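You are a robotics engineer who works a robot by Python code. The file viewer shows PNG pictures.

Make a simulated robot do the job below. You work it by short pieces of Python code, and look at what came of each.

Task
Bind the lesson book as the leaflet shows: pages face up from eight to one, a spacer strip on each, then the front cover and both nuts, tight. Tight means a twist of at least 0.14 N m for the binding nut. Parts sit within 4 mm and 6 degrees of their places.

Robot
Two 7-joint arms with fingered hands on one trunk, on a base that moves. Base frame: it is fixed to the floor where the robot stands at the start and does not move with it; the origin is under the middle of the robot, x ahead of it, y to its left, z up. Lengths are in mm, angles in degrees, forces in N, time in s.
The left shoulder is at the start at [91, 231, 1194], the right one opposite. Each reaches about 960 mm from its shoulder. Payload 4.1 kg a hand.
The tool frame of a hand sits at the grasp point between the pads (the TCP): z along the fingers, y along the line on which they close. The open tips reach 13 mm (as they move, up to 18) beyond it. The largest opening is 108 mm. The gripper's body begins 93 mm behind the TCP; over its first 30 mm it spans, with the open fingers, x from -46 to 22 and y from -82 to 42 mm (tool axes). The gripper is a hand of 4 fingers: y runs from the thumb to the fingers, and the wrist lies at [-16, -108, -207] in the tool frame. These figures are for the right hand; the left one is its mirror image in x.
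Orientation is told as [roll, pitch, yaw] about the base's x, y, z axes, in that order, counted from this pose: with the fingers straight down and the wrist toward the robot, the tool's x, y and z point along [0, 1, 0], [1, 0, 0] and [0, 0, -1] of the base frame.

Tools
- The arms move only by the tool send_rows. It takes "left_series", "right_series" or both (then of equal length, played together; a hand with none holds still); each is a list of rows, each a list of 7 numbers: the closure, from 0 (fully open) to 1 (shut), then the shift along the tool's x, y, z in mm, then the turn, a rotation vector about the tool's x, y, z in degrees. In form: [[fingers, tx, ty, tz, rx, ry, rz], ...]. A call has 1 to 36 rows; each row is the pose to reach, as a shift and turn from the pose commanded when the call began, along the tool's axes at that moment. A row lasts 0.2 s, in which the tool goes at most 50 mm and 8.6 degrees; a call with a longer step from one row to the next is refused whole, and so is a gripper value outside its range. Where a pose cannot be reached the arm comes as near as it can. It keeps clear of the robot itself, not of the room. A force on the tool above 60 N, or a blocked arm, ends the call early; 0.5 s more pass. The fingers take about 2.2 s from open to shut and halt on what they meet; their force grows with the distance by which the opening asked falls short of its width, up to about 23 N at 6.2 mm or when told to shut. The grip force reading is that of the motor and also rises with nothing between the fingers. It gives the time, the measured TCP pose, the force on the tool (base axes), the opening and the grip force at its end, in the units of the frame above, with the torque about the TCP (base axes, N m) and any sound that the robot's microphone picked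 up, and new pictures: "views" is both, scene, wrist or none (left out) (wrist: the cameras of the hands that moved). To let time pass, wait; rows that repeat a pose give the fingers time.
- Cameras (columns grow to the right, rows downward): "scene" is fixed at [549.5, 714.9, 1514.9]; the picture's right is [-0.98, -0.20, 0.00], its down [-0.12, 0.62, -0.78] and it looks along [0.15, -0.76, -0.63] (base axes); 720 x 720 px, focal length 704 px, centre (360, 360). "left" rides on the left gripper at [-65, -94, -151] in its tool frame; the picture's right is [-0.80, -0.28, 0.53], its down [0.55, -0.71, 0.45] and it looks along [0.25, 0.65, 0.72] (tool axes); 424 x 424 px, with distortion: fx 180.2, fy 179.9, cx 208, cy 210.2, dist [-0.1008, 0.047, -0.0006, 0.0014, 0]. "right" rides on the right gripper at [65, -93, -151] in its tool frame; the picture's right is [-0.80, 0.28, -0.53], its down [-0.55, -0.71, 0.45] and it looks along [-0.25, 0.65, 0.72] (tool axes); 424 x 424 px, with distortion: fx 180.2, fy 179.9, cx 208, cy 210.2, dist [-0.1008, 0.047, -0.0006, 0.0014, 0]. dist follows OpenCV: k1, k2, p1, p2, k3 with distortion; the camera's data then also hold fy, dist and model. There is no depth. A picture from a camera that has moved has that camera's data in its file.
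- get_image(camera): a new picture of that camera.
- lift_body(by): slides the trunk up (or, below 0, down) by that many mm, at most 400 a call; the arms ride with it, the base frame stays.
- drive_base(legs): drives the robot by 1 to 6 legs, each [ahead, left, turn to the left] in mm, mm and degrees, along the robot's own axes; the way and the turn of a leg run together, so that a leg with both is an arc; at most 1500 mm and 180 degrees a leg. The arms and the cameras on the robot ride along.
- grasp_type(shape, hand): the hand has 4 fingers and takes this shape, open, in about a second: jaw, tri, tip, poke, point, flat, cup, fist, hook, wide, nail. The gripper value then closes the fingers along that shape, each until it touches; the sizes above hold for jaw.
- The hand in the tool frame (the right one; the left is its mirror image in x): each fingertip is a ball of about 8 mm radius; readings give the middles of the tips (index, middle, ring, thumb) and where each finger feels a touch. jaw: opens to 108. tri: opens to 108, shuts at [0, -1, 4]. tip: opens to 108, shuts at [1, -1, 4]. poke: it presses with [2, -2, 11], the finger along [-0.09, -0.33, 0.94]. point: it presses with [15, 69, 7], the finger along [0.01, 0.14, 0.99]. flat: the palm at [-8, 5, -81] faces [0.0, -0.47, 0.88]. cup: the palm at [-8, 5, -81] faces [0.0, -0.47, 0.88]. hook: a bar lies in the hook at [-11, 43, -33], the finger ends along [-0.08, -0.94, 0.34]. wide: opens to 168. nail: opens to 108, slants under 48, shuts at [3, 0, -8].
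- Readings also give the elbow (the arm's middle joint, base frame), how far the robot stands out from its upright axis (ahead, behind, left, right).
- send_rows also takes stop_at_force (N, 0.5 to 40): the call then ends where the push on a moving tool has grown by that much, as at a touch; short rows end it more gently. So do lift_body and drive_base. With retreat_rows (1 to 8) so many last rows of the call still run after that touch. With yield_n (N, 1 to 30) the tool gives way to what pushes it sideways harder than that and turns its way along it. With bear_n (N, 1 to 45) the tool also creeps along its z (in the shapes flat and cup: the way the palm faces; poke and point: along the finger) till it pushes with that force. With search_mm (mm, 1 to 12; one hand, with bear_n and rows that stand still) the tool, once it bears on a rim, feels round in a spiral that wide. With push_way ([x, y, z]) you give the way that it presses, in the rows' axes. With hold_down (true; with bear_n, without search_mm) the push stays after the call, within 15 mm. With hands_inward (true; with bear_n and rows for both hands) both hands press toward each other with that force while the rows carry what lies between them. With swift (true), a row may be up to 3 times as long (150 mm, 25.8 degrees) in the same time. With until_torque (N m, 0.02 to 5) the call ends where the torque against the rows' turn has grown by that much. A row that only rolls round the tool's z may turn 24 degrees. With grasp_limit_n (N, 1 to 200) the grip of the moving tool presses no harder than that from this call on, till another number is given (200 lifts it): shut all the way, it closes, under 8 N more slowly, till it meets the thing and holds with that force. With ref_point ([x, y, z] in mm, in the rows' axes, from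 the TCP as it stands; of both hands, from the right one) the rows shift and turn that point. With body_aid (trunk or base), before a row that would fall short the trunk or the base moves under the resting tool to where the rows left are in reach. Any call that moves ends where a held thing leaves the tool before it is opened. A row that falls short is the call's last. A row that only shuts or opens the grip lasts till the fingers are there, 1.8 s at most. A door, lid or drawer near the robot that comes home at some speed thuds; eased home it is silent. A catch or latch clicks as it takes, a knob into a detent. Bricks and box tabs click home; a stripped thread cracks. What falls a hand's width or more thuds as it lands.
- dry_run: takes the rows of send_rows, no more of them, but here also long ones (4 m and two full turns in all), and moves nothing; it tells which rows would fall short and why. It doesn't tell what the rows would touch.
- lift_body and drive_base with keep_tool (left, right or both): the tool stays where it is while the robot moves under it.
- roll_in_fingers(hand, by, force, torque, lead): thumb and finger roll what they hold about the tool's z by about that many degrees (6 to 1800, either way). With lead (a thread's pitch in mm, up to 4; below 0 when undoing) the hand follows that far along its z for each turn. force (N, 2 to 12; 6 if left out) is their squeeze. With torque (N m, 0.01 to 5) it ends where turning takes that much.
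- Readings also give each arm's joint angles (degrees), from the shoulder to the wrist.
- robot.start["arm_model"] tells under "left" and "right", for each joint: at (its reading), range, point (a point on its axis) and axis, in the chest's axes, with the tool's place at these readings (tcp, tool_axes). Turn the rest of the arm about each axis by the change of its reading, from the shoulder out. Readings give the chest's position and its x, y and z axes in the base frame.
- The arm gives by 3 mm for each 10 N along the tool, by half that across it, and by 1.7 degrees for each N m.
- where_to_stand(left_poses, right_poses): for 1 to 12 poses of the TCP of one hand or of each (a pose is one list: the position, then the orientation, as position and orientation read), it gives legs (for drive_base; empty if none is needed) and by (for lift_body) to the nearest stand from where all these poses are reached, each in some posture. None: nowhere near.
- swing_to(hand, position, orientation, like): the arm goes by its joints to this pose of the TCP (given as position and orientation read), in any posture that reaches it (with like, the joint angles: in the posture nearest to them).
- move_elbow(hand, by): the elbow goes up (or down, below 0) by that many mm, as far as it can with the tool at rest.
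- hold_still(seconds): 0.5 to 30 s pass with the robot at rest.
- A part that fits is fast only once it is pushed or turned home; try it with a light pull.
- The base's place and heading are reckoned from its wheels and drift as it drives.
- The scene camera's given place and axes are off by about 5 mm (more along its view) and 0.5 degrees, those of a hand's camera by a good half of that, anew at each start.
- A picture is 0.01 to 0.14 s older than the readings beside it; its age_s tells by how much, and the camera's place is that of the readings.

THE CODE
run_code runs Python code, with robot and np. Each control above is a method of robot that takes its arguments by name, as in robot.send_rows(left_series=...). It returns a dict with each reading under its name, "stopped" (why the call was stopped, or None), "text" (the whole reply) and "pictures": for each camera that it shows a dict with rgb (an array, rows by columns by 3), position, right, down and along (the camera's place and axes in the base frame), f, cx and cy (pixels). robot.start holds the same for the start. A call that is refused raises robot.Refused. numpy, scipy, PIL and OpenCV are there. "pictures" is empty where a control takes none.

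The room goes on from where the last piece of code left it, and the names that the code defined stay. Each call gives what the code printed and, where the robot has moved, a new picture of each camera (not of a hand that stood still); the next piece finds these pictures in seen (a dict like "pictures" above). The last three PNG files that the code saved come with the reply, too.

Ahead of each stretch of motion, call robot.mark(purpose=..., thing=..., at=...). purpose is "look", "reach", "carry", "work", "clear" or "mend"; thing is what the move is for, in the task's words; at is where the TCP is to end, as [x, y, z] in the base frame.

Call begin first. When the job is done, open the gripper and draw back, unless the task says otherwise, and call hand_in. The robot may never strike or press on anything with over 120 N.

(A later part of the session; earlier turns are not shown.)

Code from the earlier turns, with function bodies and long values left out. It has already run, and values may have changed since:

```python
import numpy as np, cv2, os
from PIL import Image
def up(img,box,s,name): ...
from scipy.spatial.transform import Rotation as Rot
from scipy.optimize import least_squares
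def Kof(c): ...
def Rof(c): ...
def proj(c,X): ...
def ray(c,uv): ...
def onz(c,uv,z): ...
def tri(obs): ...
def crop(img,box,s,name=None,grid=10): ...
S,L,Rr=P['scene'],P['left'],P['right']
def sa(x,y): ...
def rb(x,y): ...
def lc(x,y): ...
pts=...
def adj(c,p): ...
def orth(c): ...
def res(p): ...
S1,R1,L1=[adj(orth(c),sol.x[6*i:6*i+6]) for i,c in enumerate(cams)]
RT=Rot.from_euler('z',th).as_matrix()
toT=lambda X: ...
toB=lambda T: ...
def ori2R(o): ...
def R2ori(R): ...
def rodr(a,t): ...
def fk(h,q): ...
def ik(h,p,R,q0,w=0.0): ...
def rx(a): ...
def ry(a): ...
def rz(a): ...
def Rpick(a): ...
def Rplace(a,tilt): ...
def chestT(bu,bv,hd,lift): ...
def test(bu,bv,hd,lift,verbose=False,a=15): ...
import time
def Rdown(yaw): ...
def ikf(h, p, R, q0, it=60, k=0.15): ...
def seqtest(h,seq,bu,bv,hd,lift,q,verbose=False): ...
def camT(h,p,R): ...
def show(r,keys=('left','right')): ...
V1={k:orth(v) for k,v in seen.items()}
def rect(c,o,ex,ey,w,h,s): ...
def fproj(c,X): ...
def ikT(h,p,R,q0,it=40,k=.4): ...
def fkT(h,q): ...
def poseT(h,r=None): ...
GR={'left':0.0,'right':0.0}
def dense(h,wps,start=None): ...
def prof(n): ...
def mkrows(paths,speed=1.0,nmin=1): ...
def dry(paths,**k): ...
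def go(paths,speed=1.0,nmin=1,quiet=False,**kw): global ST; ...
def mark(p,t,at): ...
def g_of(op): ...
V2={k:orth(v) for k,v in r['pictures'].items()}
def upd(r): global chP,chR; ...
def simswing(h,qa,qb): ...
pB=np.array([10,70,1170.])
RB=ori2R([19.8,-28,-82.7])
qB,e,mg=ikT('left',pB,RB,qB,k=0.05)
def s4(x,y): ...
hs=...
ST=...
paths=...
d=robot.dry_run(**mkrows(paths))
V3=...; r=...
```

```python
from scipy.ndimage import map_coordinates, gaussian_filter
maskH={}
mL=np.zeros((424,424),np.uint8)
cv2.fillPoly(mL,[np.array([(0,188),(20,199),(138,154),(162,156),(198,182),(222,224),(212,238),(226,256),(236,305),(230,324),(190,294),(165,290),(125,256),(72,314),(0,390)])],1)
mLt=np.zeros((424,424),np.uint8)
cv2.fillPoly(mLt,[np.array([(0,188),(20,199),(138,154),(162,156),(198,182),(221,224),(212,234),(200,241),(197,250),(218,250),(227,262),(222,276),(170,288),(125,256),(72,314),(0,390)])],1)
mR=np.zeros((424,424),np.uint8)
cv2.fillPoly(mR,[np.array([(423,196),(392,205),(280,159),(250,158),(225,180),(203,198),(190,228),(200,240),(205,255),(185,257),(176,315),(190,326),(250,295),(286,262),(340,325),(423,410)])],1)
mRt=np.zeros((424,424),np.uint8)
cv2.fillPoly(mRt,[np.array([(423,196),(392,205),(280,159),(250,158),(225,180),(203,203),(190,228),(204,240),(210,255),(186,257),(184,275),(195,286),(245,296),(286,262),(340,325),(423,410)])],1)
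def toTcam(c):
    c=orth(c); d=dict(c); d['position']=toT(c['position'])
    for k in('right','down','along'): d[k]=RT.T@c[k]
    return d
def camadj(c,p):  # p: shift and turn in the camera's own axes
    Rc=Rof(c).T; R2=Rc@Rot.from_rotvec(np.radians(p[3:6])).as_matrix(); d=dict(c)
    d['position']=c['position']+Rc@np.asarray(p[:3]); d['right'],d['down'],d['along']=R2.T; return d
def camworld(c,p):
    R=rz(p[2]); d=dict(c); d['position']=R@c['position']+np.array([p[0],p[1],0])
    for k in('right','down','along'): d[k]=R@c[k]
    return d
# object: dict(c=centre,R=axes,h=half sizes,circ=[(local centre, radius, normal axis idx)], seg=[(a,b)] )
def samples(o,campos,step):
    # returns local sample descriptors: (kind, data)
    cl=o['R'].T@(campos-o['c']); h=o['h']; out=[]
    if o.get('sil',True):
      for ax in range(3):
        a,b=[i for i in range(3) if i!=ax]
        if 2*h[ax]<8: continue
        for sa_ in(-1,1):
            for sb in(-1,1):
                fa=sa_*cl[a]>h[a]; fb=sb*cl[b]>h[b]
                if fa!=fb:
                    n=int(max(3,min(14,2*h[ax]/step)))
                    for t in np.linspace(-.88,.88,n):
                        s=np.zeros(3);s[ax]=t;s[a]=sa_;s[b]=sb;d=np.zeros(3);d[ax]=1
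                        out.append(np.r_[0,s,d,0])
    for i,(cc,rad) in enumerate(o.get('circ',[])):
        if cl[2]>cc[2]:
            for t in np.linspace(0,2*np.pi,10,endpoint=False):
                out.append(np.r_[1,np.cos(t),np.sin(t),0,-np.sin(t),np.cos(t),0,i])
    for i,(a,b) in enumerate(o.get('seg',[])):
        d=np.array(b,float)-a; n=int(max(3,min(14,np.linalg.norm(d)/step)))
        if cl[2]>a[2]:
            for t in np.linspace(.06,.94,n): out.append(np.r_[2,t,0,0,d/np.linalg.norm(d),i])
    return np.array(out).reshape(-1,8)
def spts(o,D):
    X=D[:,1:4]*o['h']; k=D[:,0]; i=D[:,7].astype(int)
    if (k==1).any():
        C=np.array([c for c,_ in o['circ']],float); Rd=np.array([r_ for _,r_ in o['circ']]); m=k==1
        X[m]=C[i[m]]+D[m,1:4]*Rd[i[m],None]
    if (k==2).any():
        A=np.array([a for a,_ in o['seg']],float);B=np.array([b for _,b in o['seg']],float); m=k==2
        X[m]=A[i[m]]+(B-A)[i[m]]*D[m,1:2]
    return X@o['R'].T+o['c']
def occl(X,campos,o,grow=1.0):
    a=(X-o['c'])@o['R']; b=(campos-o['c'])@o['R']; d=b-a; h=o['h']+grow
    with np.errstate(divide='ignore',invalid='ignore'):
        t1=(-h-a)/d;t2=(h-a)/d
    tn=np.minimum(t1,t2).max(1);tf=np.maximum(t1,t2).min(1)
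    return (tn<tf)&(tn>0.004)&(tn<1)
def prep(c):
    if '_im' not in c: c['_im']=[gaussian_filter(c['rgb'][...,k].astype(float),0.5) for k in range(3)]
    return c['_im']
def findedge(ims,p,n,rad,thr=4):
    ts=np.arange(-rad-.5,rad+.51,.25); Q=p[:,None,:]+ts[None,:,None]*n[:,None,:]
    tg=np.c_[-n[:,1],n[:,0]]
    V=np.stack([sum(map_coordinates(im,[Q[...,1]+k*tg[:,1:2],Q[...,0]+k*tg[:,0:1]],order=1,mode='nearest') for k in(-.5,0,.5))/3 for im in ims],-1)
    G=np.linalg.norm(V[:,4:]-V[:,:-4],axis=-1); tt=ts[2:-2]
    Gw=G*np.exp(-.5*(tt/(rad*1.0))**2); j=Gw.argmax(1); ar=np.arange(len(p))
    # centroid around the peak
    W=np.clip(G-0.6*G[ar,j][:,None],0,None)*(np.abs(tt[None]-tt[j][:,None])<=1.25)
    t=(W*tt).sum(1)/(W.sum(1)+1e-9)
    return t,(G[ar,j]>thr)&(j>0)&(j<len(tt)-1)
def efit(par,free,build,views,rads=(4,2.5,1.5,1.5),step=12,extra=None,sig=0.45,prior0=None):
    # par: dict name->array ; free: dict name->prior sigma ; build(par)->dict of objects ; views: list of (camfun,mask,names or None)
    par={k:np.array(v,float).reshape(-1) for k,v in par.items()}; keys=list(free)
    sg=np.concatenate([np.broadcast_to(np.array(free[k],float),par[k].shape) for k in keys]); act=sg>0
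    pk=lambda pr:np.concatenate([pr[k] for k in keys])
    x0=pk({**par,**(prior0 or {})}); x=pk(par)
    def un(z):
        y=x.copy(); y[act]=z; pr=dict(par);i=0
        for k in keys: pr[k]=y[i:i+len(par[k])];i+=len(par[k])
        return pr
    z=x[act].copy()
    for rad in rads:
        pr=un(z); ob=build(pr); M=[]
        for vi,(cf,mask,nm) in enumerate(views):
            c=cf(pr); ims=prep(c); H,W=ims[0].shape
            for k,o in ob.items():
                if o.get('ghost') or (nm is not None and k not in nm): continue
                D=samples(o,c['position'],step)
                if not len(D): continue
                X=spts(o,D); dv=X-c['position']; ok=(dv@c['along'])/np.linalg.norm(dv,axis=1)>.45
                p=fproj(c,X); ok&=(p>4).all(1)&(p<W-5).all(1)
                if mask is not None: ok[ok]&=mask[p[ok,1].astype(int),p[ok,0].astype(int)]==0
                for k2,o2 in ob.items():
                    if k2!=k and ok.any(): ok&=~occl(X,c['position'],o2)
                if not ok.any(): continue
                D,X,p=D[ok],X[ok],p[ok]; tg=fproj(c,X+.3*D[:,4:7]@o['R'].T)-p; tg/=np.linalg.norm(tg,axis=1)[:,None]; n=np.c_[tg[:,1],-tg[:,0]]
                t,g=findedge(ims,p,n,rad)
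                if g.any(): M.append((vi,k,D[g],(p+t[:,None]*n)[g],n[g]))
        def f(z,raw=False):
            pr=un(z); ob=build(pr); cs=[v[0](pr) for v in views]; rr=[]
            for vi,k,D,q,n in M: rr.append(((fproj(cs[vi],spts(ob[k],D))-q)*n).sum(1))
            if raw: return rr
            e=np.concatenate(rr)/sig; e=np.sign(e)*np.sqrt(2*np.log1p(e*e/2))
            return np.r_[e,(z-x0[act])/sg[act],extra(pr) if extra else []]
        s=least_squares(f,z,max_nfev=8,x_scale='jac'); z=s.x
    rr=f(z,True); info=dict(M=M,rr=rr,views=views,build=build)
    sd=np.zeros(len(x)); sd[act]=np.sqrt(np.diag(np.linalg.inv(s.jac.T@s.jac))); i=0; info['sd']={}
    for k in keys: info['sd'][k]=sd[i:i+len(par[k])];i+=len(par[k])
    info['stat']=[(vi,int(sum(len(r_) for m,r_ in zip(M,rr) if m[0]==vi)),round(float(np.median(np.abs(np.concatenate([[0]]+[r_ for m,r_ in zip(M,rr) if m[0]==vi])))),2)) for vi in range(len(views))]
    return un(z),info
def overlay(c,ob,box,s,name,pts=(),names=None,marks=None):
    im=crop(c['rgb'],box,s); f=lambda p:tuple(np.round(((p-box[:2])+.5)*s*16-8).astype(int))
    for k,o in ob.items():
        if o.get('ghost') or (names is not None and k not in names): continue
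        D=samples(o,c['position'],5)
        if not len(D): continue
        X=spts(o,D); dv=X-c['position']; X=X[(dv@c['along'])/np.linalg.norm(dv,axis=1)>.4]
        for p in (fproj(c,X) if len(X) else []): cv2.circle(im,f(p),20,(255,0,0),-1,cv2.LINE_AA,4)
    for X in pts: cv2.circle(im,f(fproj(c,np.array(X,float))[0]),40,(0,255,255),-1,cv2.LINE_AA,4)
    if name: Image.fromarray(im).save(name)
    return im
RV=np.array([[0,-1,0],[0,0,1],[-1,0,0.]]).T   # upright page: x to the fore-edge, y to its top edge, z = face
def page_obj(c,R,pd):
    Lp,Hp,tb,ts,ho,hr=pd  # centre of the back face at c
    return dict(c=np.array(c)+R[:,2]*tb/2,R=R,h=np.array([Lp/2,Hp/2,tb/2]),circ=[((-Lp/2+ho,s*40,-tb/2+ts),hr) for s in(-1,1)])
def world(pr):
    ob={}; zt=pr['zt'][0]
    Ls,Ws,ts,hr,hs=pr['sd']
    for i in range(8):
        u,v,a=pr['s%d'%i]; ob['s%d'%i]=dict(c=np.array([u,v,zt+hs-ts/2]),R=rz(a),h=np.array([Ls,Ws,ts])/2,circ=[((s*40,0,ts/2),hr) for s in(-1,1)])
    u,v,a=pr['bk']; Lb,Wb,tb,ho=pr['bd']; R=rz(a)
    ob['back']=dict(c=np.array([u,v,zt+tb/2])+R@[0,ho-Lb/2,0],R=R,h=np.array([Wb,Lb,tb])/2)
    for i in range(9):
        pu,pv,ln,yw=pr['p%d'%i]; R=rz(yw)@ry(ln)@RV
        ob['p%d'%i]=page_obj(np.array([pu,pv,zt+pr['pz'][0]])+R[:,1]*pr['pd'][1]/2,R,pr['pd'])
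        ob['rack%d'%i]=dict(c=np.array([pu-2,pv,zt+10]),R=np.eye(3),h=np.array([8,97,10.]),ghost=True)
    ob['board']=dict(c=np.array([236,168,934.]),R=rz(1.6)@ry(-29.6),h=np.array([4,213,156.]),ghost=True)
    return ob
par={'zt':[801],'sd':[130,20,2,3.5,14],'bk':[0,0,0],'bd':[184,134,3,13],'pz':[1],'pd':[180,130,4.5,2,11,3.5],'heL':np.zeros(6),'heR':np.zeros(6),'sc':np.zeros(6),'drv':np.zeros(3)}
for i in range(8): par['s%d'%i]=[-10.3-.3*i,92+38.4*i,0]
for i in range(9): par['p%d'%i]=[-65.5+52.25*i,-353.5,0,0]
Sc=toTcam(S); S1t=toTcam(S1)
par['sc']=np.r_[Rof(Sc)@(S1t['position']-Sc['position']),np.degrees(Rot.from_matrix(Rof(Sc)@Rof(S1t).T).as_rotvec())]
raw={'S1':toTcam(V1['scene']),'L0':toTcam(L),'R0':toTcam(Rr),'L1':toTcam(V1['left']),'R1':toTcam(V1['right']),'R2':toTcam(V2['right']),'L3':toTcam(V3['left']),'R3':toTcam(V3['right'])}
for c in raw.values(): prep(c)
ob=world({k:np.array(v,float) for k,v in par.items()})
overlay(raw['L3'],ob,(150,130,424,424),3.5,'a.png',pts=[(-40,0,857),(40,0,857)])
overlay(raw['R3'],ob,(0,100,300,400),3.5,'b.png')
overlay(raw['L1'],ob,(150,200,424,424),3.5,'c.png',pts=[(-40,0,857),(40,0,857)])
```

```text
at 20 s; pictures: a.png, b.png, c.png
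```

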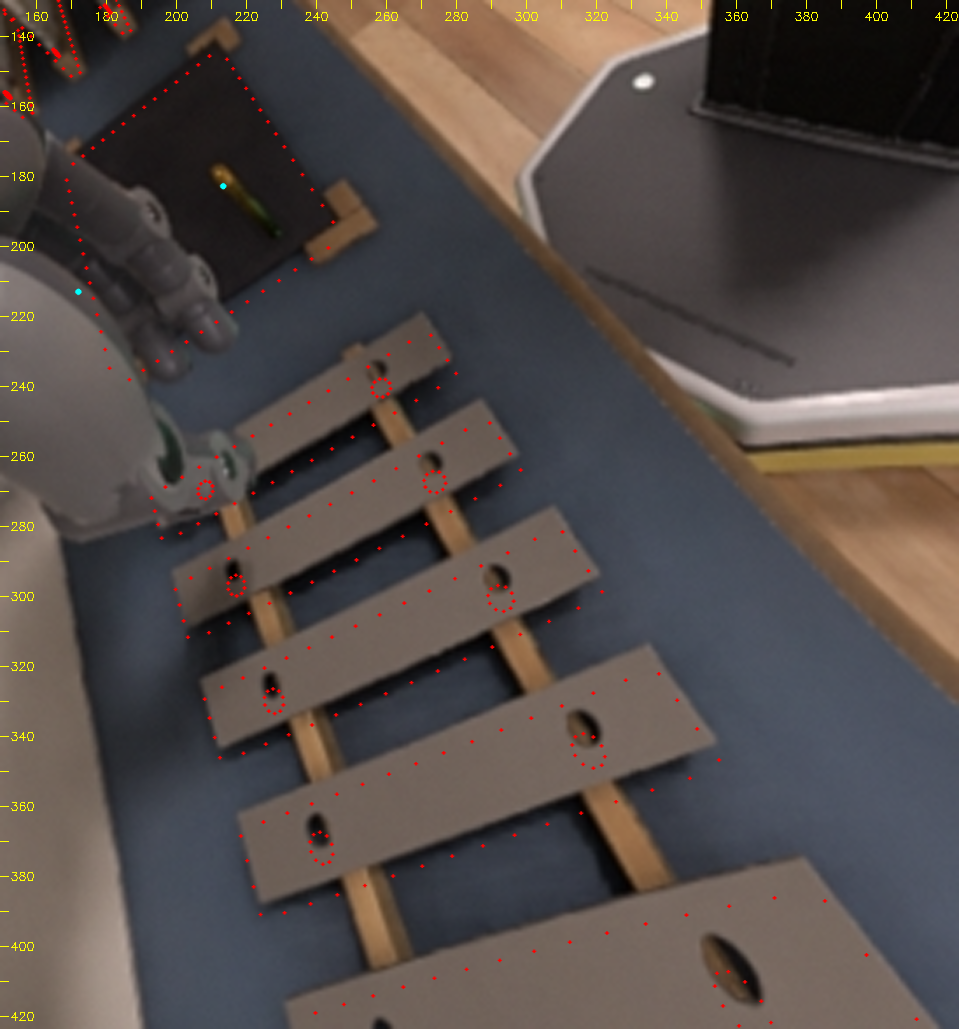

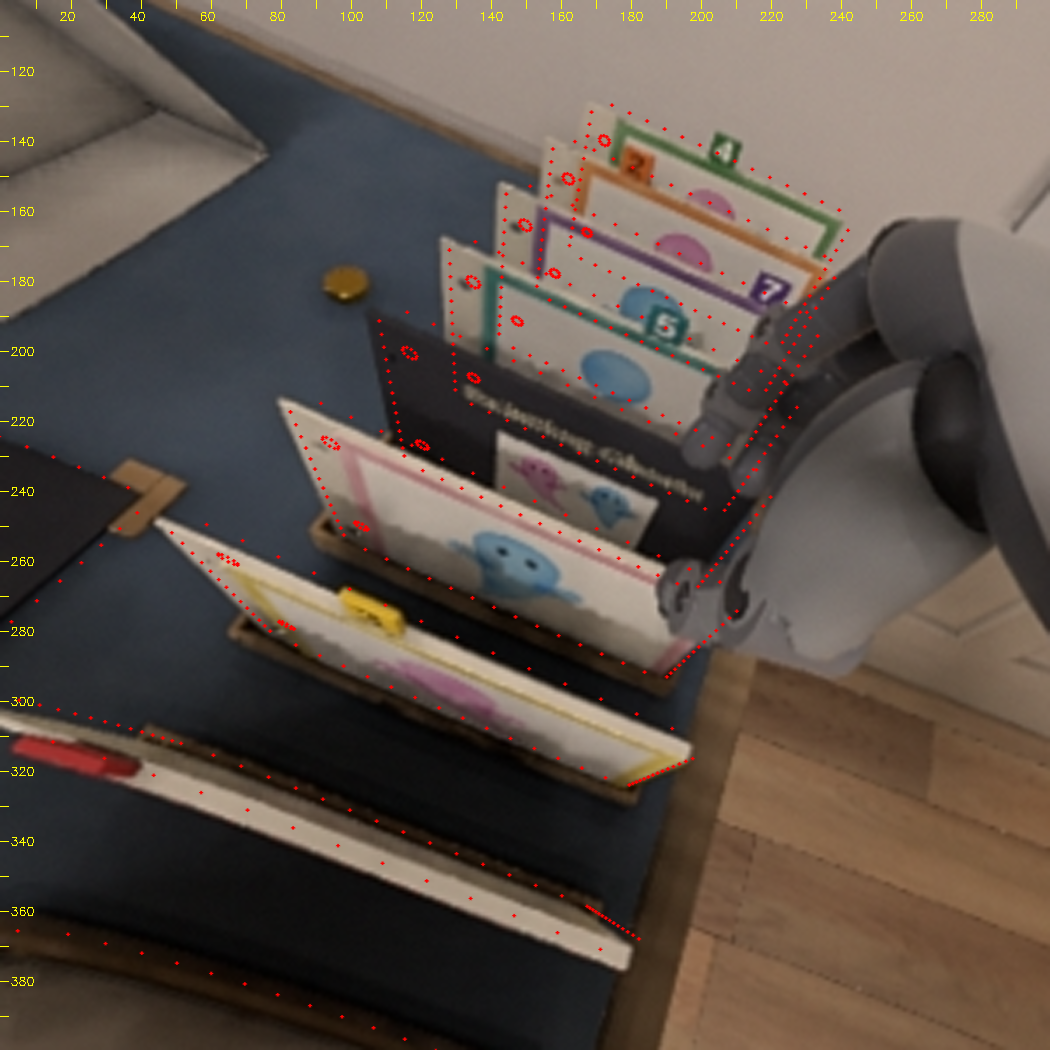

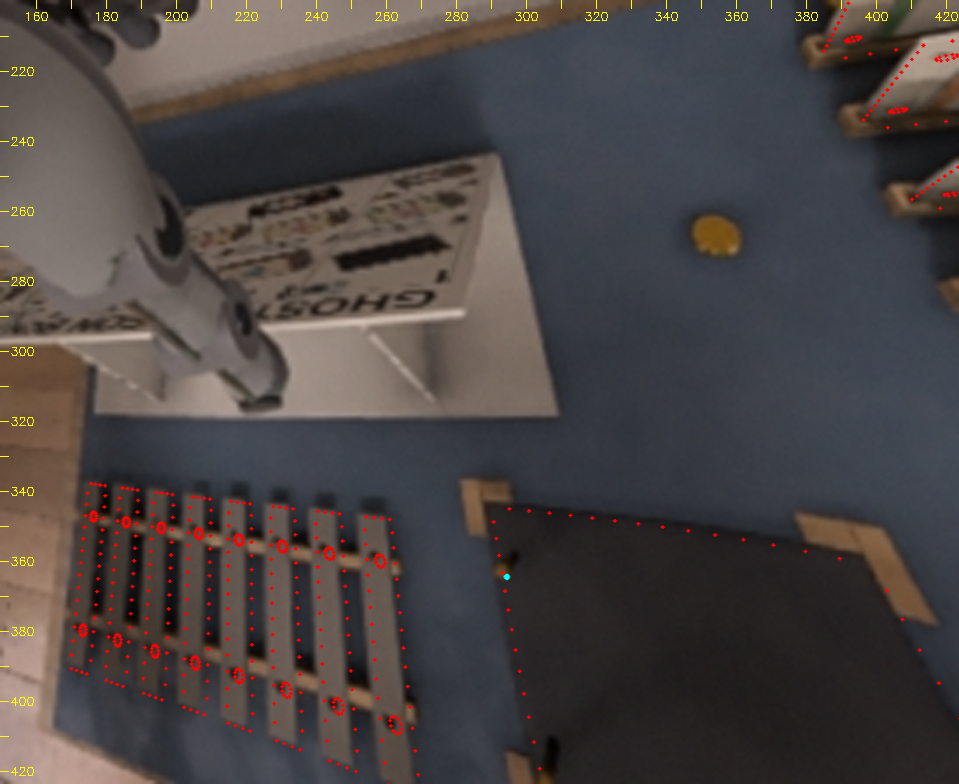

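```python
def cp(box,s): return lambda x,y:(box[0]+(x+.5)/s-.5,box[1]+(y+.5)/s-.5)
l3=cp((150,130),4); r3=cp((0,100),3.6); l1=cp((100,200),3.5); r2=cp((0,100),3.3); sc4=cp((295,165),4)
nm={id(S):'S1',id(Rr):'R0',id(L):'L0'}
OB={k:[(nm[id(c)],uv) for c,uv in o] for k,o in pts.items()}
def add(k,v,uv): OB.setdefault(k,[]).append((v,uv))
for i,(a_,b_) in enumerate(hs): add('hF%d'%i,'S1',s4(*a_)); add('hN%d'%i,'S1',s4(*b_))
for k,p in {'hN0':(431,423),'hN1':(492,528),'hF1':(266,652),'hN2':(568,661),'hF2':(310,783),'hN3':(667,832),'hF3':(363,948),'hN4':(836,1107),'postN top':(252,197),'postN base':(318,266),'bc NL':(384,248),'bc NR':(245,48)}.items(): add(k,'L3',l3(*p))
for k,p in {'hF0':(549,555),'hN0':(566,721),'hF1':(498,547),'hN1':(508,703),'hF2':(452,540),'hN2':(455,687),'hF3':(408,533),'hN3':(408,672),'postF top':(678,572),'postF base':(691,556),'bc FL':(661,502),'bc FR':(1037,552),'nut1':(891,235),'stand NR':(734,414),'stand FR':(672,152)}.items(): add(k,'L1',l1(*p))
for k,p in {'ph3':(329,458),'ph4':(404,369),'ph5':(478,293),'ph6':(531,234),'ph7':(575,186),'nut1':(356,288),'bc FR':(143,505),'p8 TL':(286,410),'p3 TL':(159,535),'p5 TL':(454,243),'p7 TL':(512,188),'p3 TR':(710,772),'stand FR':(275,159)}.items(): add(k,'R3',r3(*p))
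for k,p in {'ph3':(302,439),'ph4':(367,359),'ph5':(431,290),'ph6':(478,237),'ph7':(517,193),'nut1':(325,282),'bc FR':(142,478),'p8 TL':(265,398),'p3 TL':(160,507),'p3 TR':(624,710),'stand FR':(253,168)}.items(): add(k,'R2',r2(*p))
for k,p in {'ph3':(612,381),'ph4':(510,343),'ph5':(399,311),'ph6':(298,278),'ph7':(200,247)}.items(): add(k,'S1',sc4(*p))
add('hF0','R0',rb(197,343)); add('hN0','L0',lc(339,924))
def camof(v,pr):
    c=raw[v]
    if v[0]=='S': return camadj(c,pr['sc'])
    c=camadj(c,pr['he'+v[0]]+pr.get('n'+v,0))
    return camworld(c,pr['drv']) if v[1:]=='0' else c
def tri2(k,pr): return tri([(camof(v,pr),uv) for v,uv in OB[k]])[0]
kk=[k for k in OB if len(OB[k])>1]; hv=[v for v in raw if v[0]!='S']
def unp(x):
    pr={'heL':x[:6],'heR':x[6:12],'sc':x[12:18],'drv':x[18:21]}
    for i,v in enumerate(hv): pr['n'+v]=x[21+6*i:27+6*i]
    return pr,x[21+6*len(hv):].reshape(-1,3)
pri=np.r_[[2.5]*3,[.3]*3,[2.5]*3,[.3]*3,[7]*3,[.6]*3,4,4,.4,([.4]*3+[.08]*3)*len(hv)]
def fres(x):
    pr,X=unp(x); cs={v:camof(v,pr) for v in raw}; e=[]
    for k,Xk in zip(kk,X):
        for v,uv in OB[k]: e+=list((fproj(cs[v],Xk)[0]-uv)/.4)
    e=np.array(e); return np.r_[np.sign(e)*np.sqrt(2*np.log1p(e*e/2)),x[:len(pri)]/pri]
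x=np.r_[np.zeros(12),par['sc'],np.zeros(3+6*len(hv))]; x=np.r_[x,np.ravel([tri2(k,unp(x)[0]) for k in kk])]
s=least_squares(fres,x,x_scale='jac',max_nfev=60); pr,X=unp(s.x); PX=dict(zip(kk,X))
np.set_printoptions(precision=2)
for k,v in pr.items(): print(k,v)
np.set_printoptions(precision=1)
for k in kk: print(k,PX[k],[(v,np.round(fproj(camof(v,pr),PX[k])[0]-uv,1).tolist()) for v,uv in OB[k] if np.abs(fproj(camof(v,pr),PX[k])[0]-uv).max()>.7])
```

```text
heL [ 2.8   4.65 -1.01 -0.   -0.08 -0.06]
heR [ 3.3  -1.78 -1.56 -0.13  0.15 -0.19]
sc [ 1.87 -0.47 -4.52 -0.19 -0.63 -0.17]
drv [ 0.56  1.14 -0.01]
nL0 [ 0.12 -0.01  0.07  0.03 -0.01 -0.01]
nR0 [-0.03 -0.08 -0.09  0.01 -0.03 -0.01]
nL1 [ 0.04  0.11  0.05 -0.03  0.02 -0.01]
nR1 [-0. -0. -0.  0.  0. -0.]
nR2 [ 0.06  0.07  0.17 -0.01  0.01 -0.02]
nL3 [-0.08  0.01 -0.15 -0.01 -0.01  0.01]
nR3 [ 0.06 -0.04 -0.13 -0.01  0.03  0.02]
nut1 [ 230.4 -164.9  813.8] [('R0', [0.8, 0.1])]
postN base [-41.7  -0.8 805.4] []
postN top [-41.7  -0.3 857.2] []
postF base [ 39.1   0.  804.2] [('L1', [-0.2, -0.8])]
postF top [ 38.2  -0.6 857.7] []
bc NL [-69.   12.4 805.4] []
bc FL [ 65.5  13.5 804.5] []
bc FR [  67.1 -170.1  804.9] [('L1', [-0.0, 0.8]), ('R3', [0.1, 1.0])]
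bc NR [ -67.5 -171.4  806.5] [('L3', [-0.0, -1.2])]
stand NR [120.8 -44.1 803.6] []
stand FR [313.2 -35.5 802.1] [('R2', [0.2, -0.7])]
p6 TL [ -68.1 -263.8  932.3] []
p1 TL [ -16.2 -263.2  932. ] []
p3 TL [  35.5 -264.1  933.9] []
p8 TL [  88.  -263.1  932.5] []
cov TL [ 138.4 -263.1  932.7] [('R0', [0.5, -0.8]), ('L0', [0.2, 1.3])]
p5 TL [ 192.1 -263.1  932.9] []
p7 TL [ 244.8 -262.2  932. ] []
p2 TL [ 297.3 -262.8  931.9] []
p4 TL [ 350.8 -262.7  930. ] []
p3 TR [  36.7 -445.2  929.1] [('R2', [-0.0, -1.0])]
hF0 [ 28.3  92.2 816. ] []
hN0 [-52.5  91.8 816.1] []
hF1 [ 27.4 131.2 816.1] []
hN1 [-52.9 130.2 816.3] []
hF2 [ 27.1 169.5 815.6] []
hN2 [-53.2 169.1 816.8] []
hF3 [ 26.8 207.9 815.8] [('L1', [0.3, 0.7])]
hN3 [-53.5 207.4 816.7] []
hN4 [-53.7 246.  815.5] []
ph3 [  88.5 -273.9  906.3] []
ph4 [ 137.  -273.6  908.8] []
ph5 [ 193.2 -274.4  906.7] []
ph6 [ 245.1 -274.1  906.9] []
ph7 [ 297.2 -273.6  906.8] []
at 20 s; pictures: none, as the robot has not moved
```

```python
_samples=samples
def samples(o,campos,step):
    D=_samples(o,campos,step)
    if 'skip' in o and len(D):
        for ax,sg in o['skip']: D=D[~((D[:,0]==0)&(D[:,1+ax]==sg))]
    return D
def page_objs(name,c,R,pd,body=True):
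    Lp,Hp,tb,ts,ho,hr,ws=pd; c=np.array(c)  # c: centre of the back face
    o={name+'s':dict(c=c+R@[-Lp/2+ws/2,0,ts/2],R=R,h=np.array([ws,Hp,ts])/2,circ=[((ho-ws/2,s*40,ts/2),hr) for s in(-1,1)],skip=[(0,1)]),
       name+'b':dict(c=c+R@[ws/2,0,tb/2],R=R,h=np.array([Lp-ws,Hp,tb])/2,skip=[(0,-1)])}
    return o
def cov_pd(pr): Lb,Wb,tb,ho=pr['bd']; return [Lb,Wb,tb,tb,ho,pr['pd'][5],22]
def world(pr):
    ob={}; zt=pr['zt'][0]
    Ls,Ws,ts,hr,hs=pr['sd']
    for i in range(8):
        u,v,a=pr['s%d'%i]; ob['s%d'%i]=dict(c=np.array([u,v,zt+hs-ts/2]),R=rz(a),h=np.array([Ls,Ws,ts])/2,circ=[((s*40,0,ts/2),hr) for s in(-1,1)])
    u,v,a=pr['bk']; Lb,Wb,tb,ho=pr['bd']; R=rz(a)
    ob['back']=dict(c=np.array([u,v,zt+tb/2])+R@[0,ho-Lb/2,0],R=R,h=np.array([Wb,Lb,tb])/2)
    for i in range(9):
        pu,pv,ln,yw=pr['p%d'%i]; R=rz(yw)@ry(ln)@RV; pd=pr['pd'] if i!=4 else cov_pd(pr)
        ob.update(page_objs('p%d'%i,np.array([pu,pv,zt+pr['pz'][0]])+R[:,1]*pd[1]/2,R,pd))
        ob['rack%d'%i]=dict(c=np.array([pu-2,pv,zt+10]),R=np.eye(3),h=np.array([8,97,11.]),ghost=True)
    ob['board']=dict(c=np.array([236,168,934.]),R=rz(1.6)@ry(-29.6),h=np.array([4,213,156.]),ghost=True)
    return ob
par.update(pr); par.update(zt=[802],bk=[-1.5,-.4,0.2],pd=[180,130,4.5,2,11,3.5,22],pz=[0.3])
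for i in range(8): par['s%d'%i]=[-12.2-.3*i,92+38.5*i,0.2]
for i in range(9): par['p%d'%i]=[-66.5+52.25*i,-353,0,0]
par['p4'][0]-=1.5
mk={'S1':None,'L0':mL,'R0':mR,'L1':mL,'R1':mR,'R2':mRt,'L3':mLt,'R3':mRt}
views=[((lambda pr,v=v:camof(v,pr)),mk[v],None) for v in raw]
free={'zt':5,'sd':[1,1,.7,.5,2],'bk':[5,5,1],'bd':[2,2,.7,1],'pz':2,'pd':[2,2,1,.7,1,.5,0],'heL':[2.5]*3+[.3]*3,'heR':[2.5]*3+[.3]*3,'sc':[7]*3+[.6]*3,'drv':[4,4,.4]}
for v in hv: free['n'+v]=[.4]*3+[.08]*3
for i in range(8): free['s%d'%i]=[3,3,1]
for i in range(9): free['p%d'%i]=[3,3,1.5,.7]
pz0={k:np.zeros(len(par[k])) for k in par if k[:2] in('he','sc','dr','nL','nR')}
def extra_pts(pr):
    e=[];R=rz(pr['bk'][2])
    for k,sg,z in(('postN base',-1,pr['zt'][0]+pr['bd'][2]),('postF base',1,pr['zt'][0]+pr['bd'][2]),('postN top',-1,pr['ptz'][0]),('postF top',1,pr['ptz'][0])):
        X=np.r_[pr['bk'][:2],z]+R@[sg*40,0,0]
        for v,uv in OB[k]: e+=list((fproj(camof(v,pr),X)[0]-uv)/.5)
    return np.array(e)
par['ptz']=[857.]; free['ptz']=5
t=time.time(); W,info=efit(par,free,world,views,rads=(2.5,1.5,1.25),step=18,extra=extra_pts,prior0=pz0); print(time.time()-t,info['stat'])
np.set_printoptions(precision=2)
for k in free: print(k,W[k],info['sd'][k])
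ob=world(W)
overlay(camof('L3',W),ob,(150,130,424,424),3.5,'a.png')
overlay(camof('R3',W),ob,(0,100,300,400),3.5,'b.png')
```

```text
35.10484766960144 [(0, 726, 0.24), (1, 550, 0.19), (2, 334, 0.23), (3, 398, 0.19), (4, 355, 0.2), (5, 203, 0.24), (6, 414, 0.27), (7, 185, 0.24)]
zt [803.91] [1.39]
sd [129.36  20.96   1.39   3.51  13.27] [0.16 0.1  0.17 0.03 0.3 ]
bk [-1.55 -0.71  0.57] [0.43 0.46 0.11]
bd [185.92 135.85   2.09  14.09] [0.34 0.21 0.26 0.27]
pz [-4.56] [0.36]
pd [182.03 134.53   4.87  -0.32  12.52   3.19  22.  ] [0.31 0.29 0.12 0.09 0.13 0.07 0.  ]
heL [ 3.59  3.69 -0.28 -0.15 -0.14  0.04] [0.85 0.76 1.06 0.07 0.06 0.07]
heR [ 3.58  0.14  0.3   0.18  0.02 -0.19] [0.85 0.85 1.22 0.07 0.08 0.07]
sc [-2.76 -0.12 -2.62 -0.12 -0.34 -0.31] [1.36 1.53 1.24 0.06 0.07 0.06]
drv [1.37 0.97 0.08] [0.64 0.55 0.07]
nL0 [ 0.18  0.09  0.27 -0.08  0.05 -0.03] [0.36 0.36 0.32 0.06 0.06 0.06]
nR0 [ 0.02 -0.03 -0.11 -0.    0.02  0.02] [0.36 0.36 0.35 0.06 0.06 0.06]
nL1 [ 0.4   0.28  0.5  -0.06  0.05 -0.14] [0.36 0.36 0.33 0.06 0.06 0.05]
nR1 [ 0.23  0.02 -0.24 -0.07 -0.03  0.04] [0.34 0.35 0.3  0.05 0.05 0.05]
nR2 [-0.23  0.15  0.82  0.06 -0.01 -0.1 ] [0.32 0.32 0.27 0.05 0.06 0.05]
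nL3 [-0.49 -0.28 -0.78  0.12 -0.12  0.17] [0.37 0.37 0.34 0.06 0.06 0.06]
nR3 [ 0.07 -0.13 -0.46  0.02  0.02  0.02] [0.32 0.32 0.27 0.05 0.06 0.05]
s0 [-12.27  91.44   0.27] [0.43 0.43 0.18]
s1 [-12.63 129.79   0.41] [0.44 0.44 0.14]
s2 [-12.98 168.31   0.36] [0.45 0.44 0.13]
s3 [-13.37 206.66   0.45] [0.47 0.45 0.12]
s4 [-13.62 245.3    0.45] [0.5  0.47 0.12]
s5 [-14.1  283.75   0.34] [0.54 0.49 0.18]
s6 [-14.37 322.32   0.41] [0.57 0.51 0.19]
s7 [-15.01 360.26   0.49] [0.61 0.52 0.18]
p0 [ -66.19 -354.21    0.07    0.43] [0.68 0.6  0.1  0.1 ]
p1 [ -13.79 -352.98   -0.17    0.57] [0.67 0.57 0.09 0.09]
p2 [  39.8  -353.5    -0.95    0.62] [0.67 0.54 0.11 0.1 ]
p3 [  90.24 -353.28   -0.37    0.85] [0.68 0.52 0.11 0.12]
p4 [ 140.25 -355.22   -0.44    0.15] [0.76 0.54 0.17 0.16]
p5 [ 193.22 -352.71   -0.76   -0.43] [0.78 0.53 0.19 0.23]
p6 [ 242.97 -352.29   -0.67   -1.54] [0.76 0.55 0.18 0.2 ]
p7 [ 296.34 -351.87   -1.3    -1.3 ] [0.78 0.57 0.18 0.23]
p8 [ 348.08 -351.28   -1.28   -1.17] [0.81 0.6  0.21 0.21]
ptz [858.03] [1.42]
at 20 s; pictures: a.png, b.png
```

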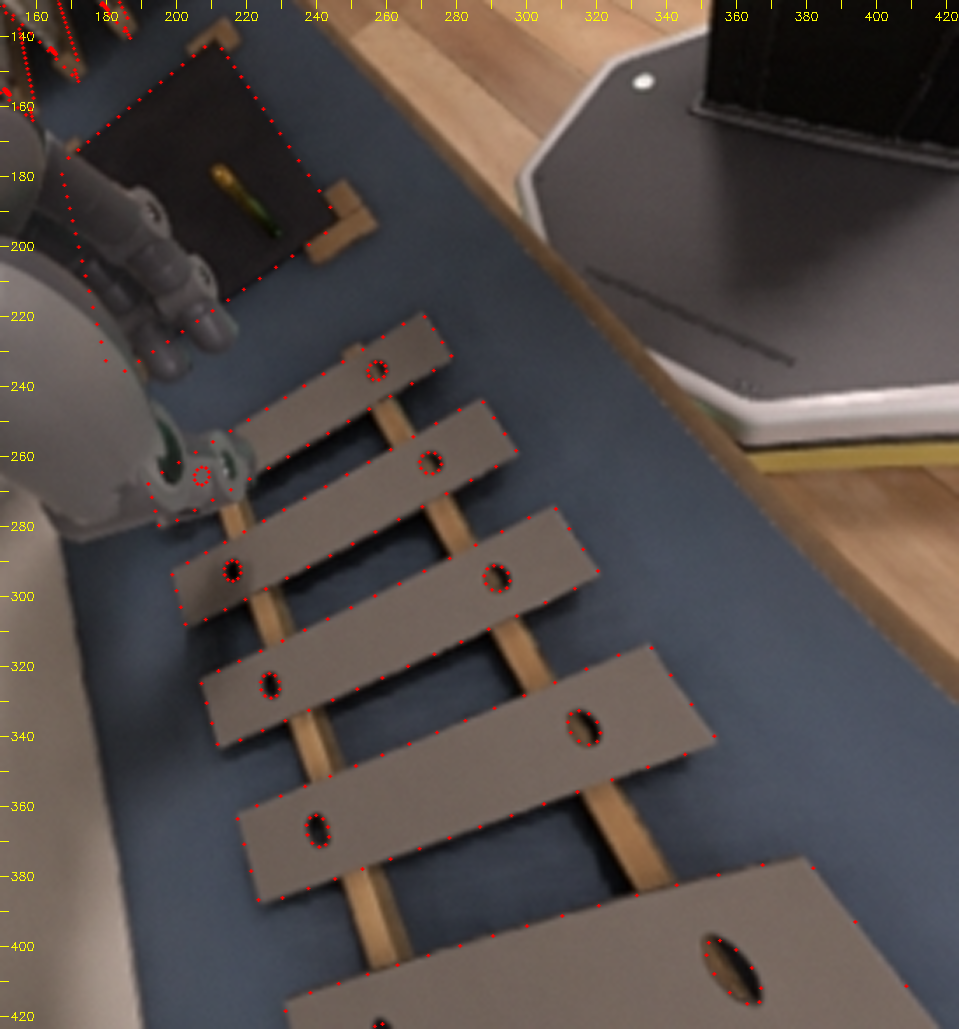

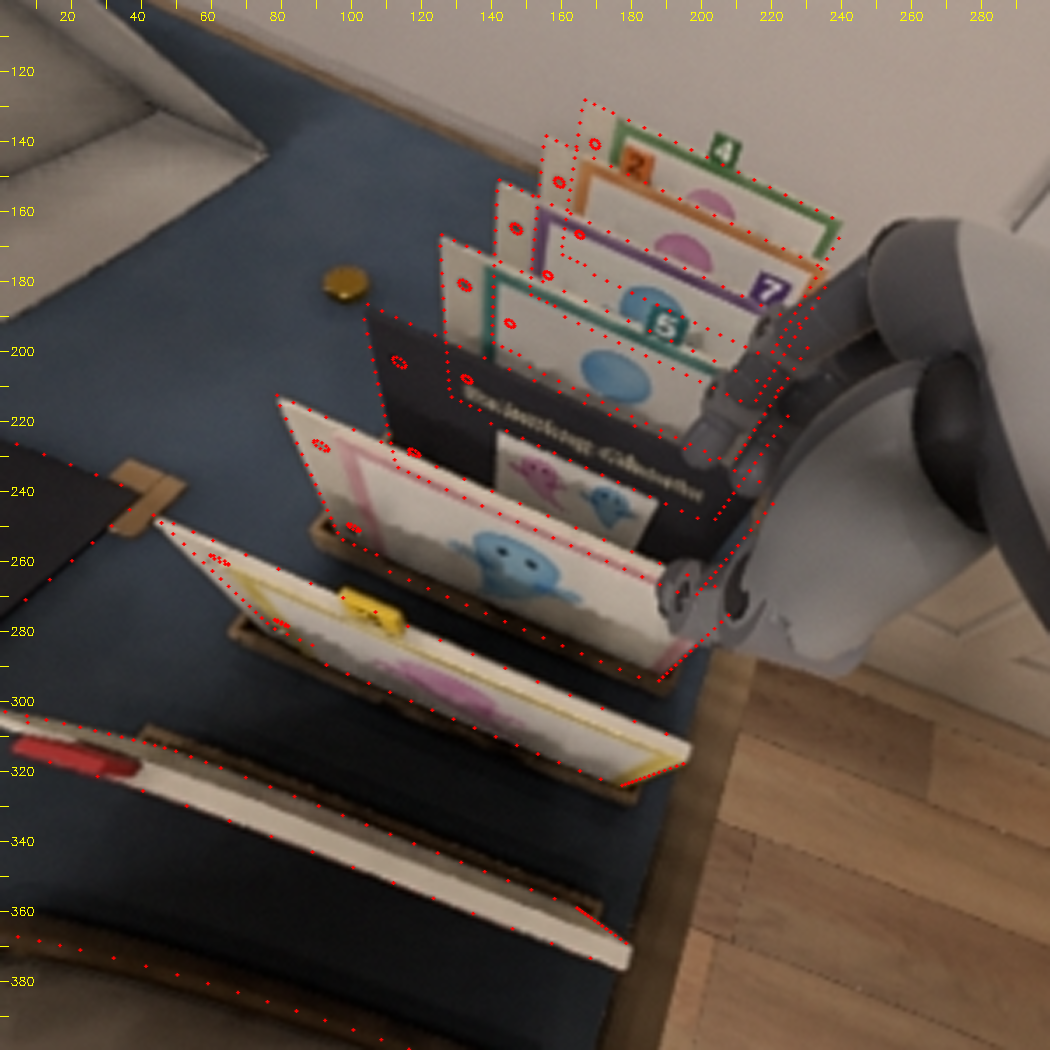

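```python
np.set_printoptions(precision=1)
YAW=0.45
def Rpk(a=15): return rz(YAW)@Rpick(a)
RS=Rdown(-90+YAW)
pg=np.array([88.5,-409,917.]); sg=np.array([-12.3,89.6,820.2])
mark('reach','page 8 and spacer strip',pg)
r=go({'right':[(pg+[0,-3,18],Rpk(),g_of(27))],'left':[(sg+[0,0,18],RS,GR['left'])]},speed=.6,views='wrist')
V4={k:toTcam(v) for k,v in r['pictures'].items()}
def cal(h,c): return camadj(c,W['heL' if h=='left' else 'heR' if h=='right' else 'sc'])
def tipsT(h,r=None):
    r=r or ST; p,R=poseT(h,r); return p+np.array(r[h+'_fingertips'])@R.T
print(tipsT('left'),tipsT('right'))
overlay(cal('left',V4['left']),ob,(160,170,330,340),6,'a.png',pts=tipsT('left')[[0,1,3]])
overlay(cal('right',V4['right']),ob,(60,160,260,340),5,'b.png',pts=tipsT('right')[[0,1,3]],names=['p3s','p3b','p2s','p2b'])
```

```text
t 20.9 stopped: None
right T [  87.8 -412.   935.6] ori [15.0, 0.3, -21.4] F [-0.1, 0.2, -0.9] M [-0.03, -0.01, 0.0] open 27.4 gf 0.0 q [-23.9, 59.5, 23.0, 118.4, -122.0, 61.4, -145.0]
left T [-10.6  88.2 839.1] ori [-0.2, -0.2, -111.4] F [0.7, -0.5, 0.1] M [0.0, 0.0, 0.02] open 24.3 gf 0.1 q [51.5, 38.2, -65.1, 103.3, 88.9, -61.8, -48.2]
[[-19.5  67.1 835.8]
 [ -1.6  67.5 834.7]
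 [ 17.2  96.8 899. ]
 [ -9.9 108.6 834.6]] [[ 109.9 -402.1  933.3]
 [ 108.9 -419.9  929.3]
 [  81.  -454.2  986.9]
 [  65.8 -412.2  933.1]]
at 21 s; pictures: scene, right, left, a.png, b.png
```

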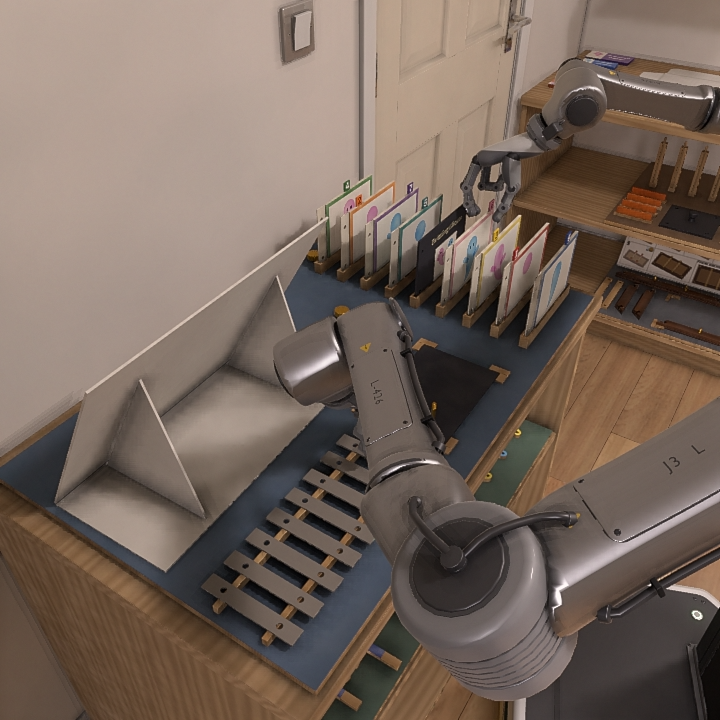

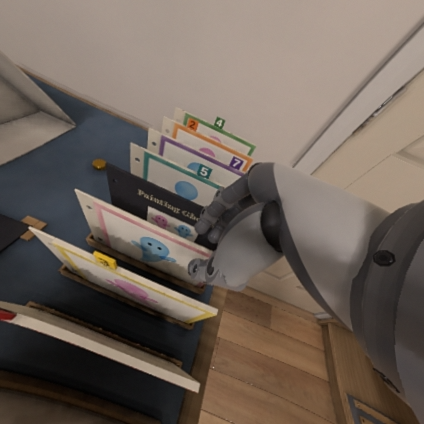

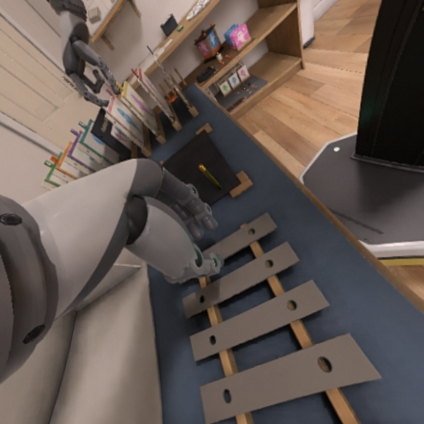

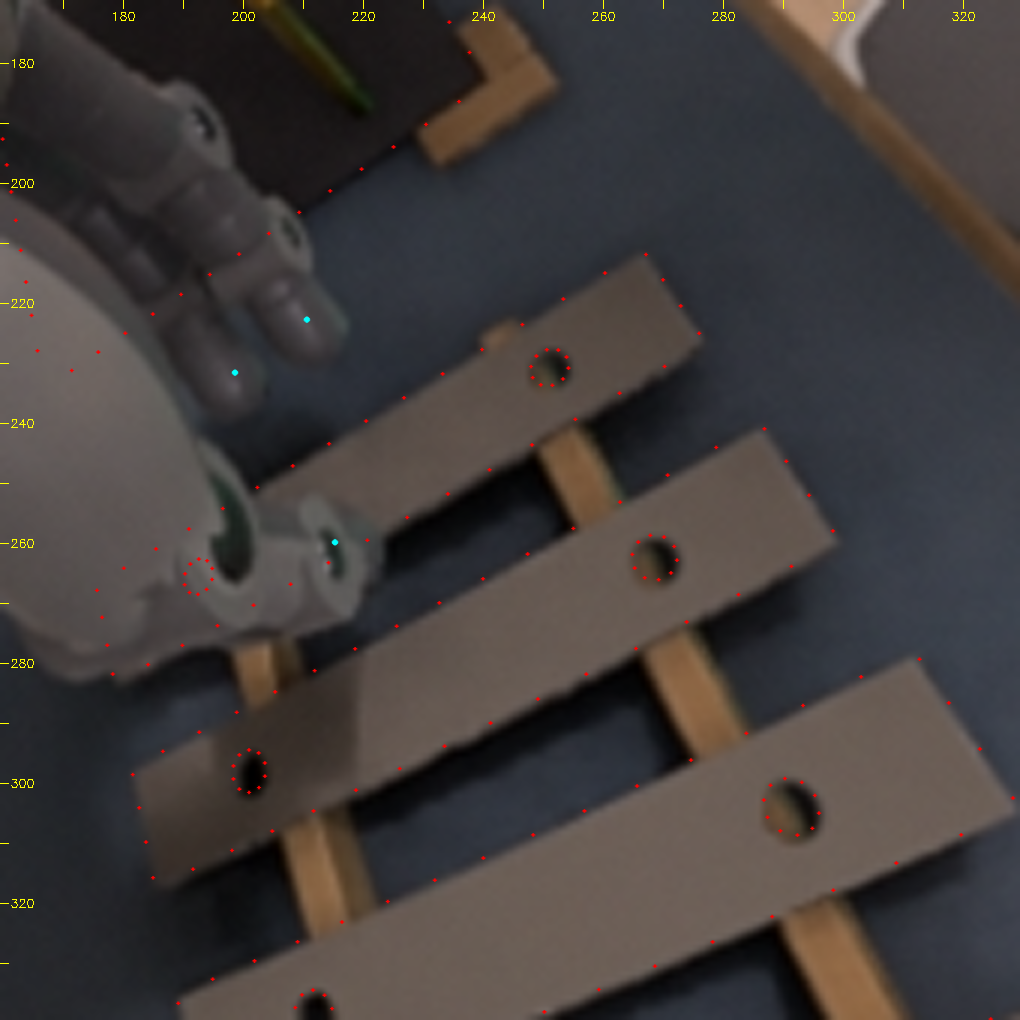

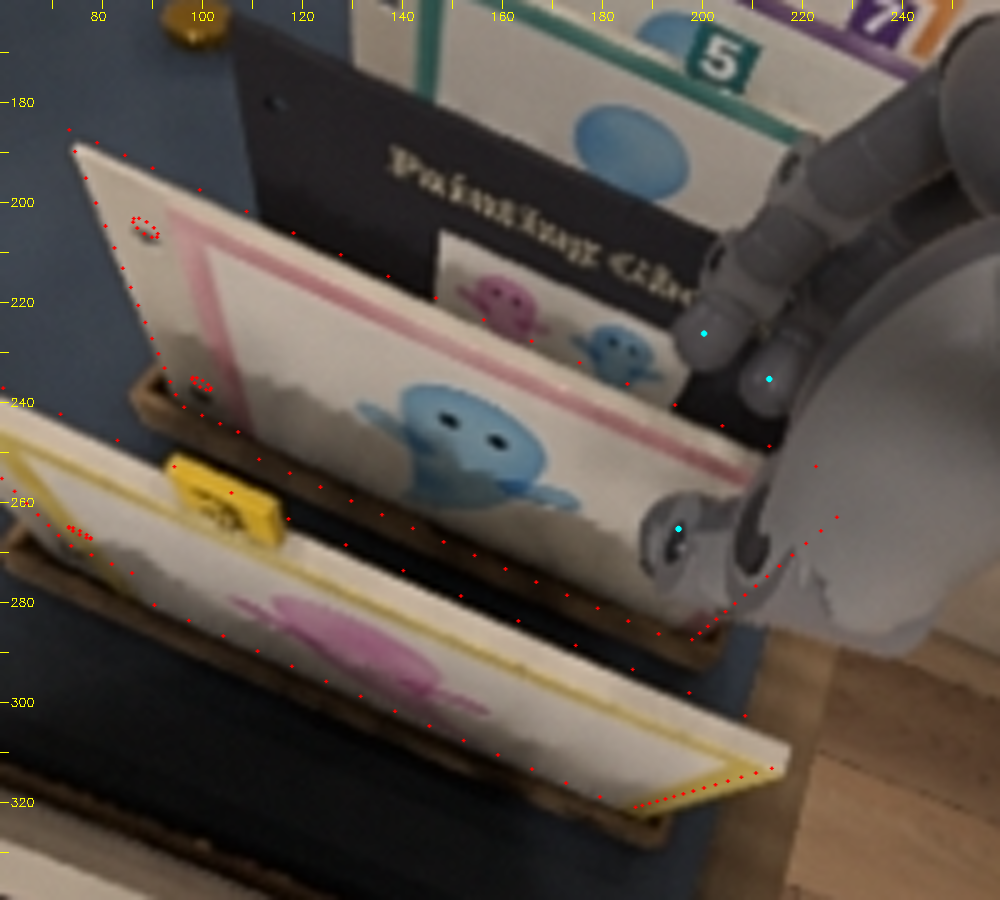

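```python
sg=np.array([-12.3,90.2,820.2])
r=go({'right':[(pg,Rpk(),GR['right'])],'left':[(sg,RS,GR['left'])]},speed=.2,stop_at_force=4)
print(tipsT('left')[[0,1,3]],tipsT('right')[[0,1,3]])
```

```text
t 22.4 stopped: stopped in row 4 (right hand): the force on the tool changed by as much as was asked; the commanded pose now lies on the row's line, as far along as the tool got
right T [  89.6 -409.5  922. ] ori [15.0, 0.3, -21.4] F [1.0, 0.9, 0.7] M [-0.01, 0.0, -0.03] open 27.9 gf 0.1 q [-23.3, 58.7, 21.0, 117.6, -123.5, 60.2, -145.0]
left T [-12.5  90.8 822.6] ori [0.1, 0.3, -111.5] F [0.2, 0.4, 0.9] M [-0.03, -0.03, 0.03] open 24.6 gf 0.1 q [50.4, 37.7, -65.8, 102.1, 87.7, -60.9, -49.5]
[[-21.5  69.8 819.1]
 [ -3.6  70.2 818.1]
 [-11.8 111.4 818.3]] [[ 111.7 -399.5  919.7]
 [ 110.7 -417.4  915.7]
 [  67.6 -409.6  919.5]]
at 22 s; pictures: scene, right, left
```

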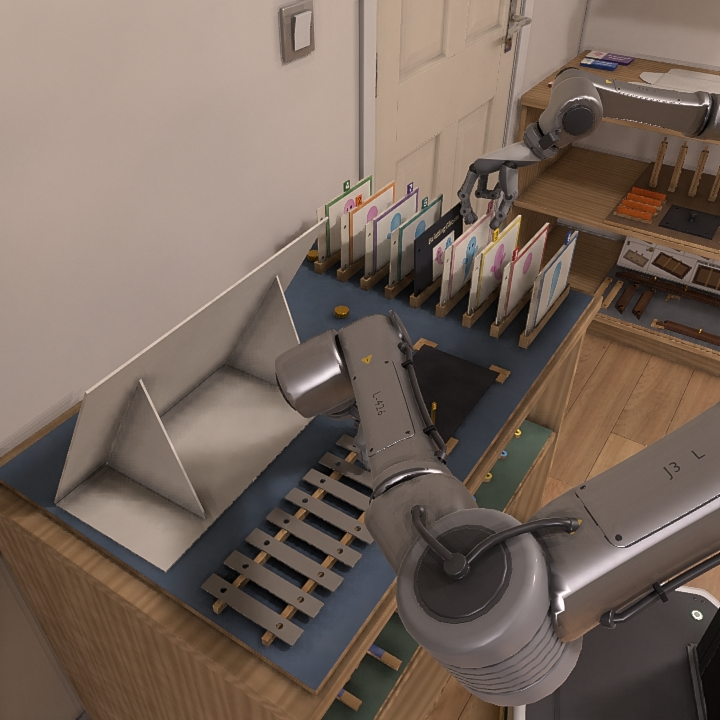

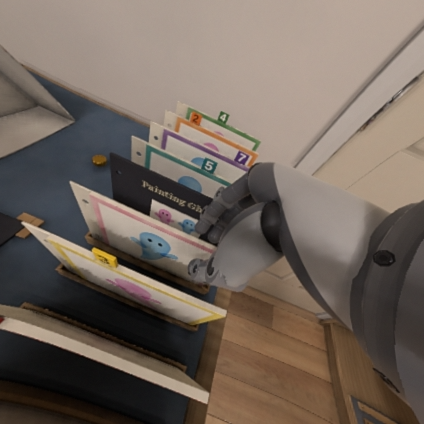

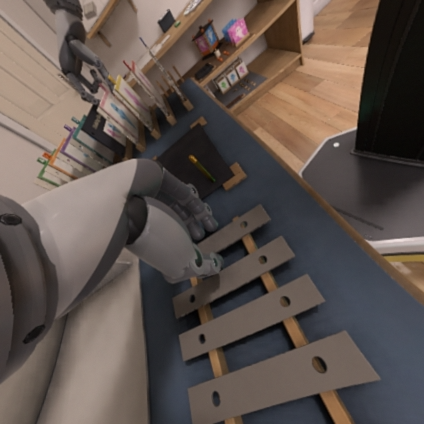

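```python
print(r['text'])
V5={k:toTcam(v) for k,v in seen.items()}
crop(seen['scene']['rgb'],(430,130,560,270),8,'a.png')
crop(seen['left']['rgb'],(40,10,190,160),7,'b.png')
```

```text
time_s: 22.4
left_position: [658.9, 69.7, 822.6]
left_orientation: [0.1, 0.3, -111.5]
left_contact_force: [0.2, 0.4, 0.9]
left_ft_torque: [-0.03, -0.03, 0.03]
left_opening: 24.6
left_gripper_force: 0.1
left_shape: tri
left_fingertips: [[-9.1, 21.0, 3.4], [8.8, 20.7, 4.4], [27.6, -8.2, -60.0], [0.9, -20.5, 4.4]]
left_joint angles: [50.4, 37.7, -65.8, 102.1, 87.7, -60.9, -49.5]
left_elbow: [515.3, 443.2, 1090.1]
right_position: [567.0, -432.6, 922.0]
right_orientation: [15.0, 0.3, -21.4]
right_contact_force: [1.0, 0.9, 0.7]
right_ft_torque: [-0.01, 0.0, -0.03]
right_opening: 27.9
right_gripper_force: 0.1
right_shape: tri
right_fingertips: [[8.9, 22.2, 4.6], [-9.4, 21.0, 3.9], [-27.4, -7.5, -60.4], [-0.6, -22.0, 2.5]]
right_joint angles: [-23.3, 58.7, 21.0, 117.6, -123.5, 60.2, -145.0]
right_elbow: [114.8, -531.9, 1090.3]
left joints allow a turn about the tool's z of: [160.0, -160.0]
right joints allow a turn about the tool's z of: [330.0, -20.0]
trunk travel left (down, up): [-774.0, 166.0]
robot x, y, heading: [139.0, 37.5, 0.1]
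stands out: [631.0, 289.0, 474.0, 647.0]
chest position: [141.5, 35.2, 1267.7]
chest axes: [[1.0, 0.0009, -0.0027], [-0.0009, 1.0, 0.0013], [0.0027, -0.0013, 1.0]]
stopped in row 4 (right hand): the force on the tool changed by as much as was asked; the commanded pose now lies on the row's line, as far along as the tool got
at 22 s; pictures: a.png, b.png
```

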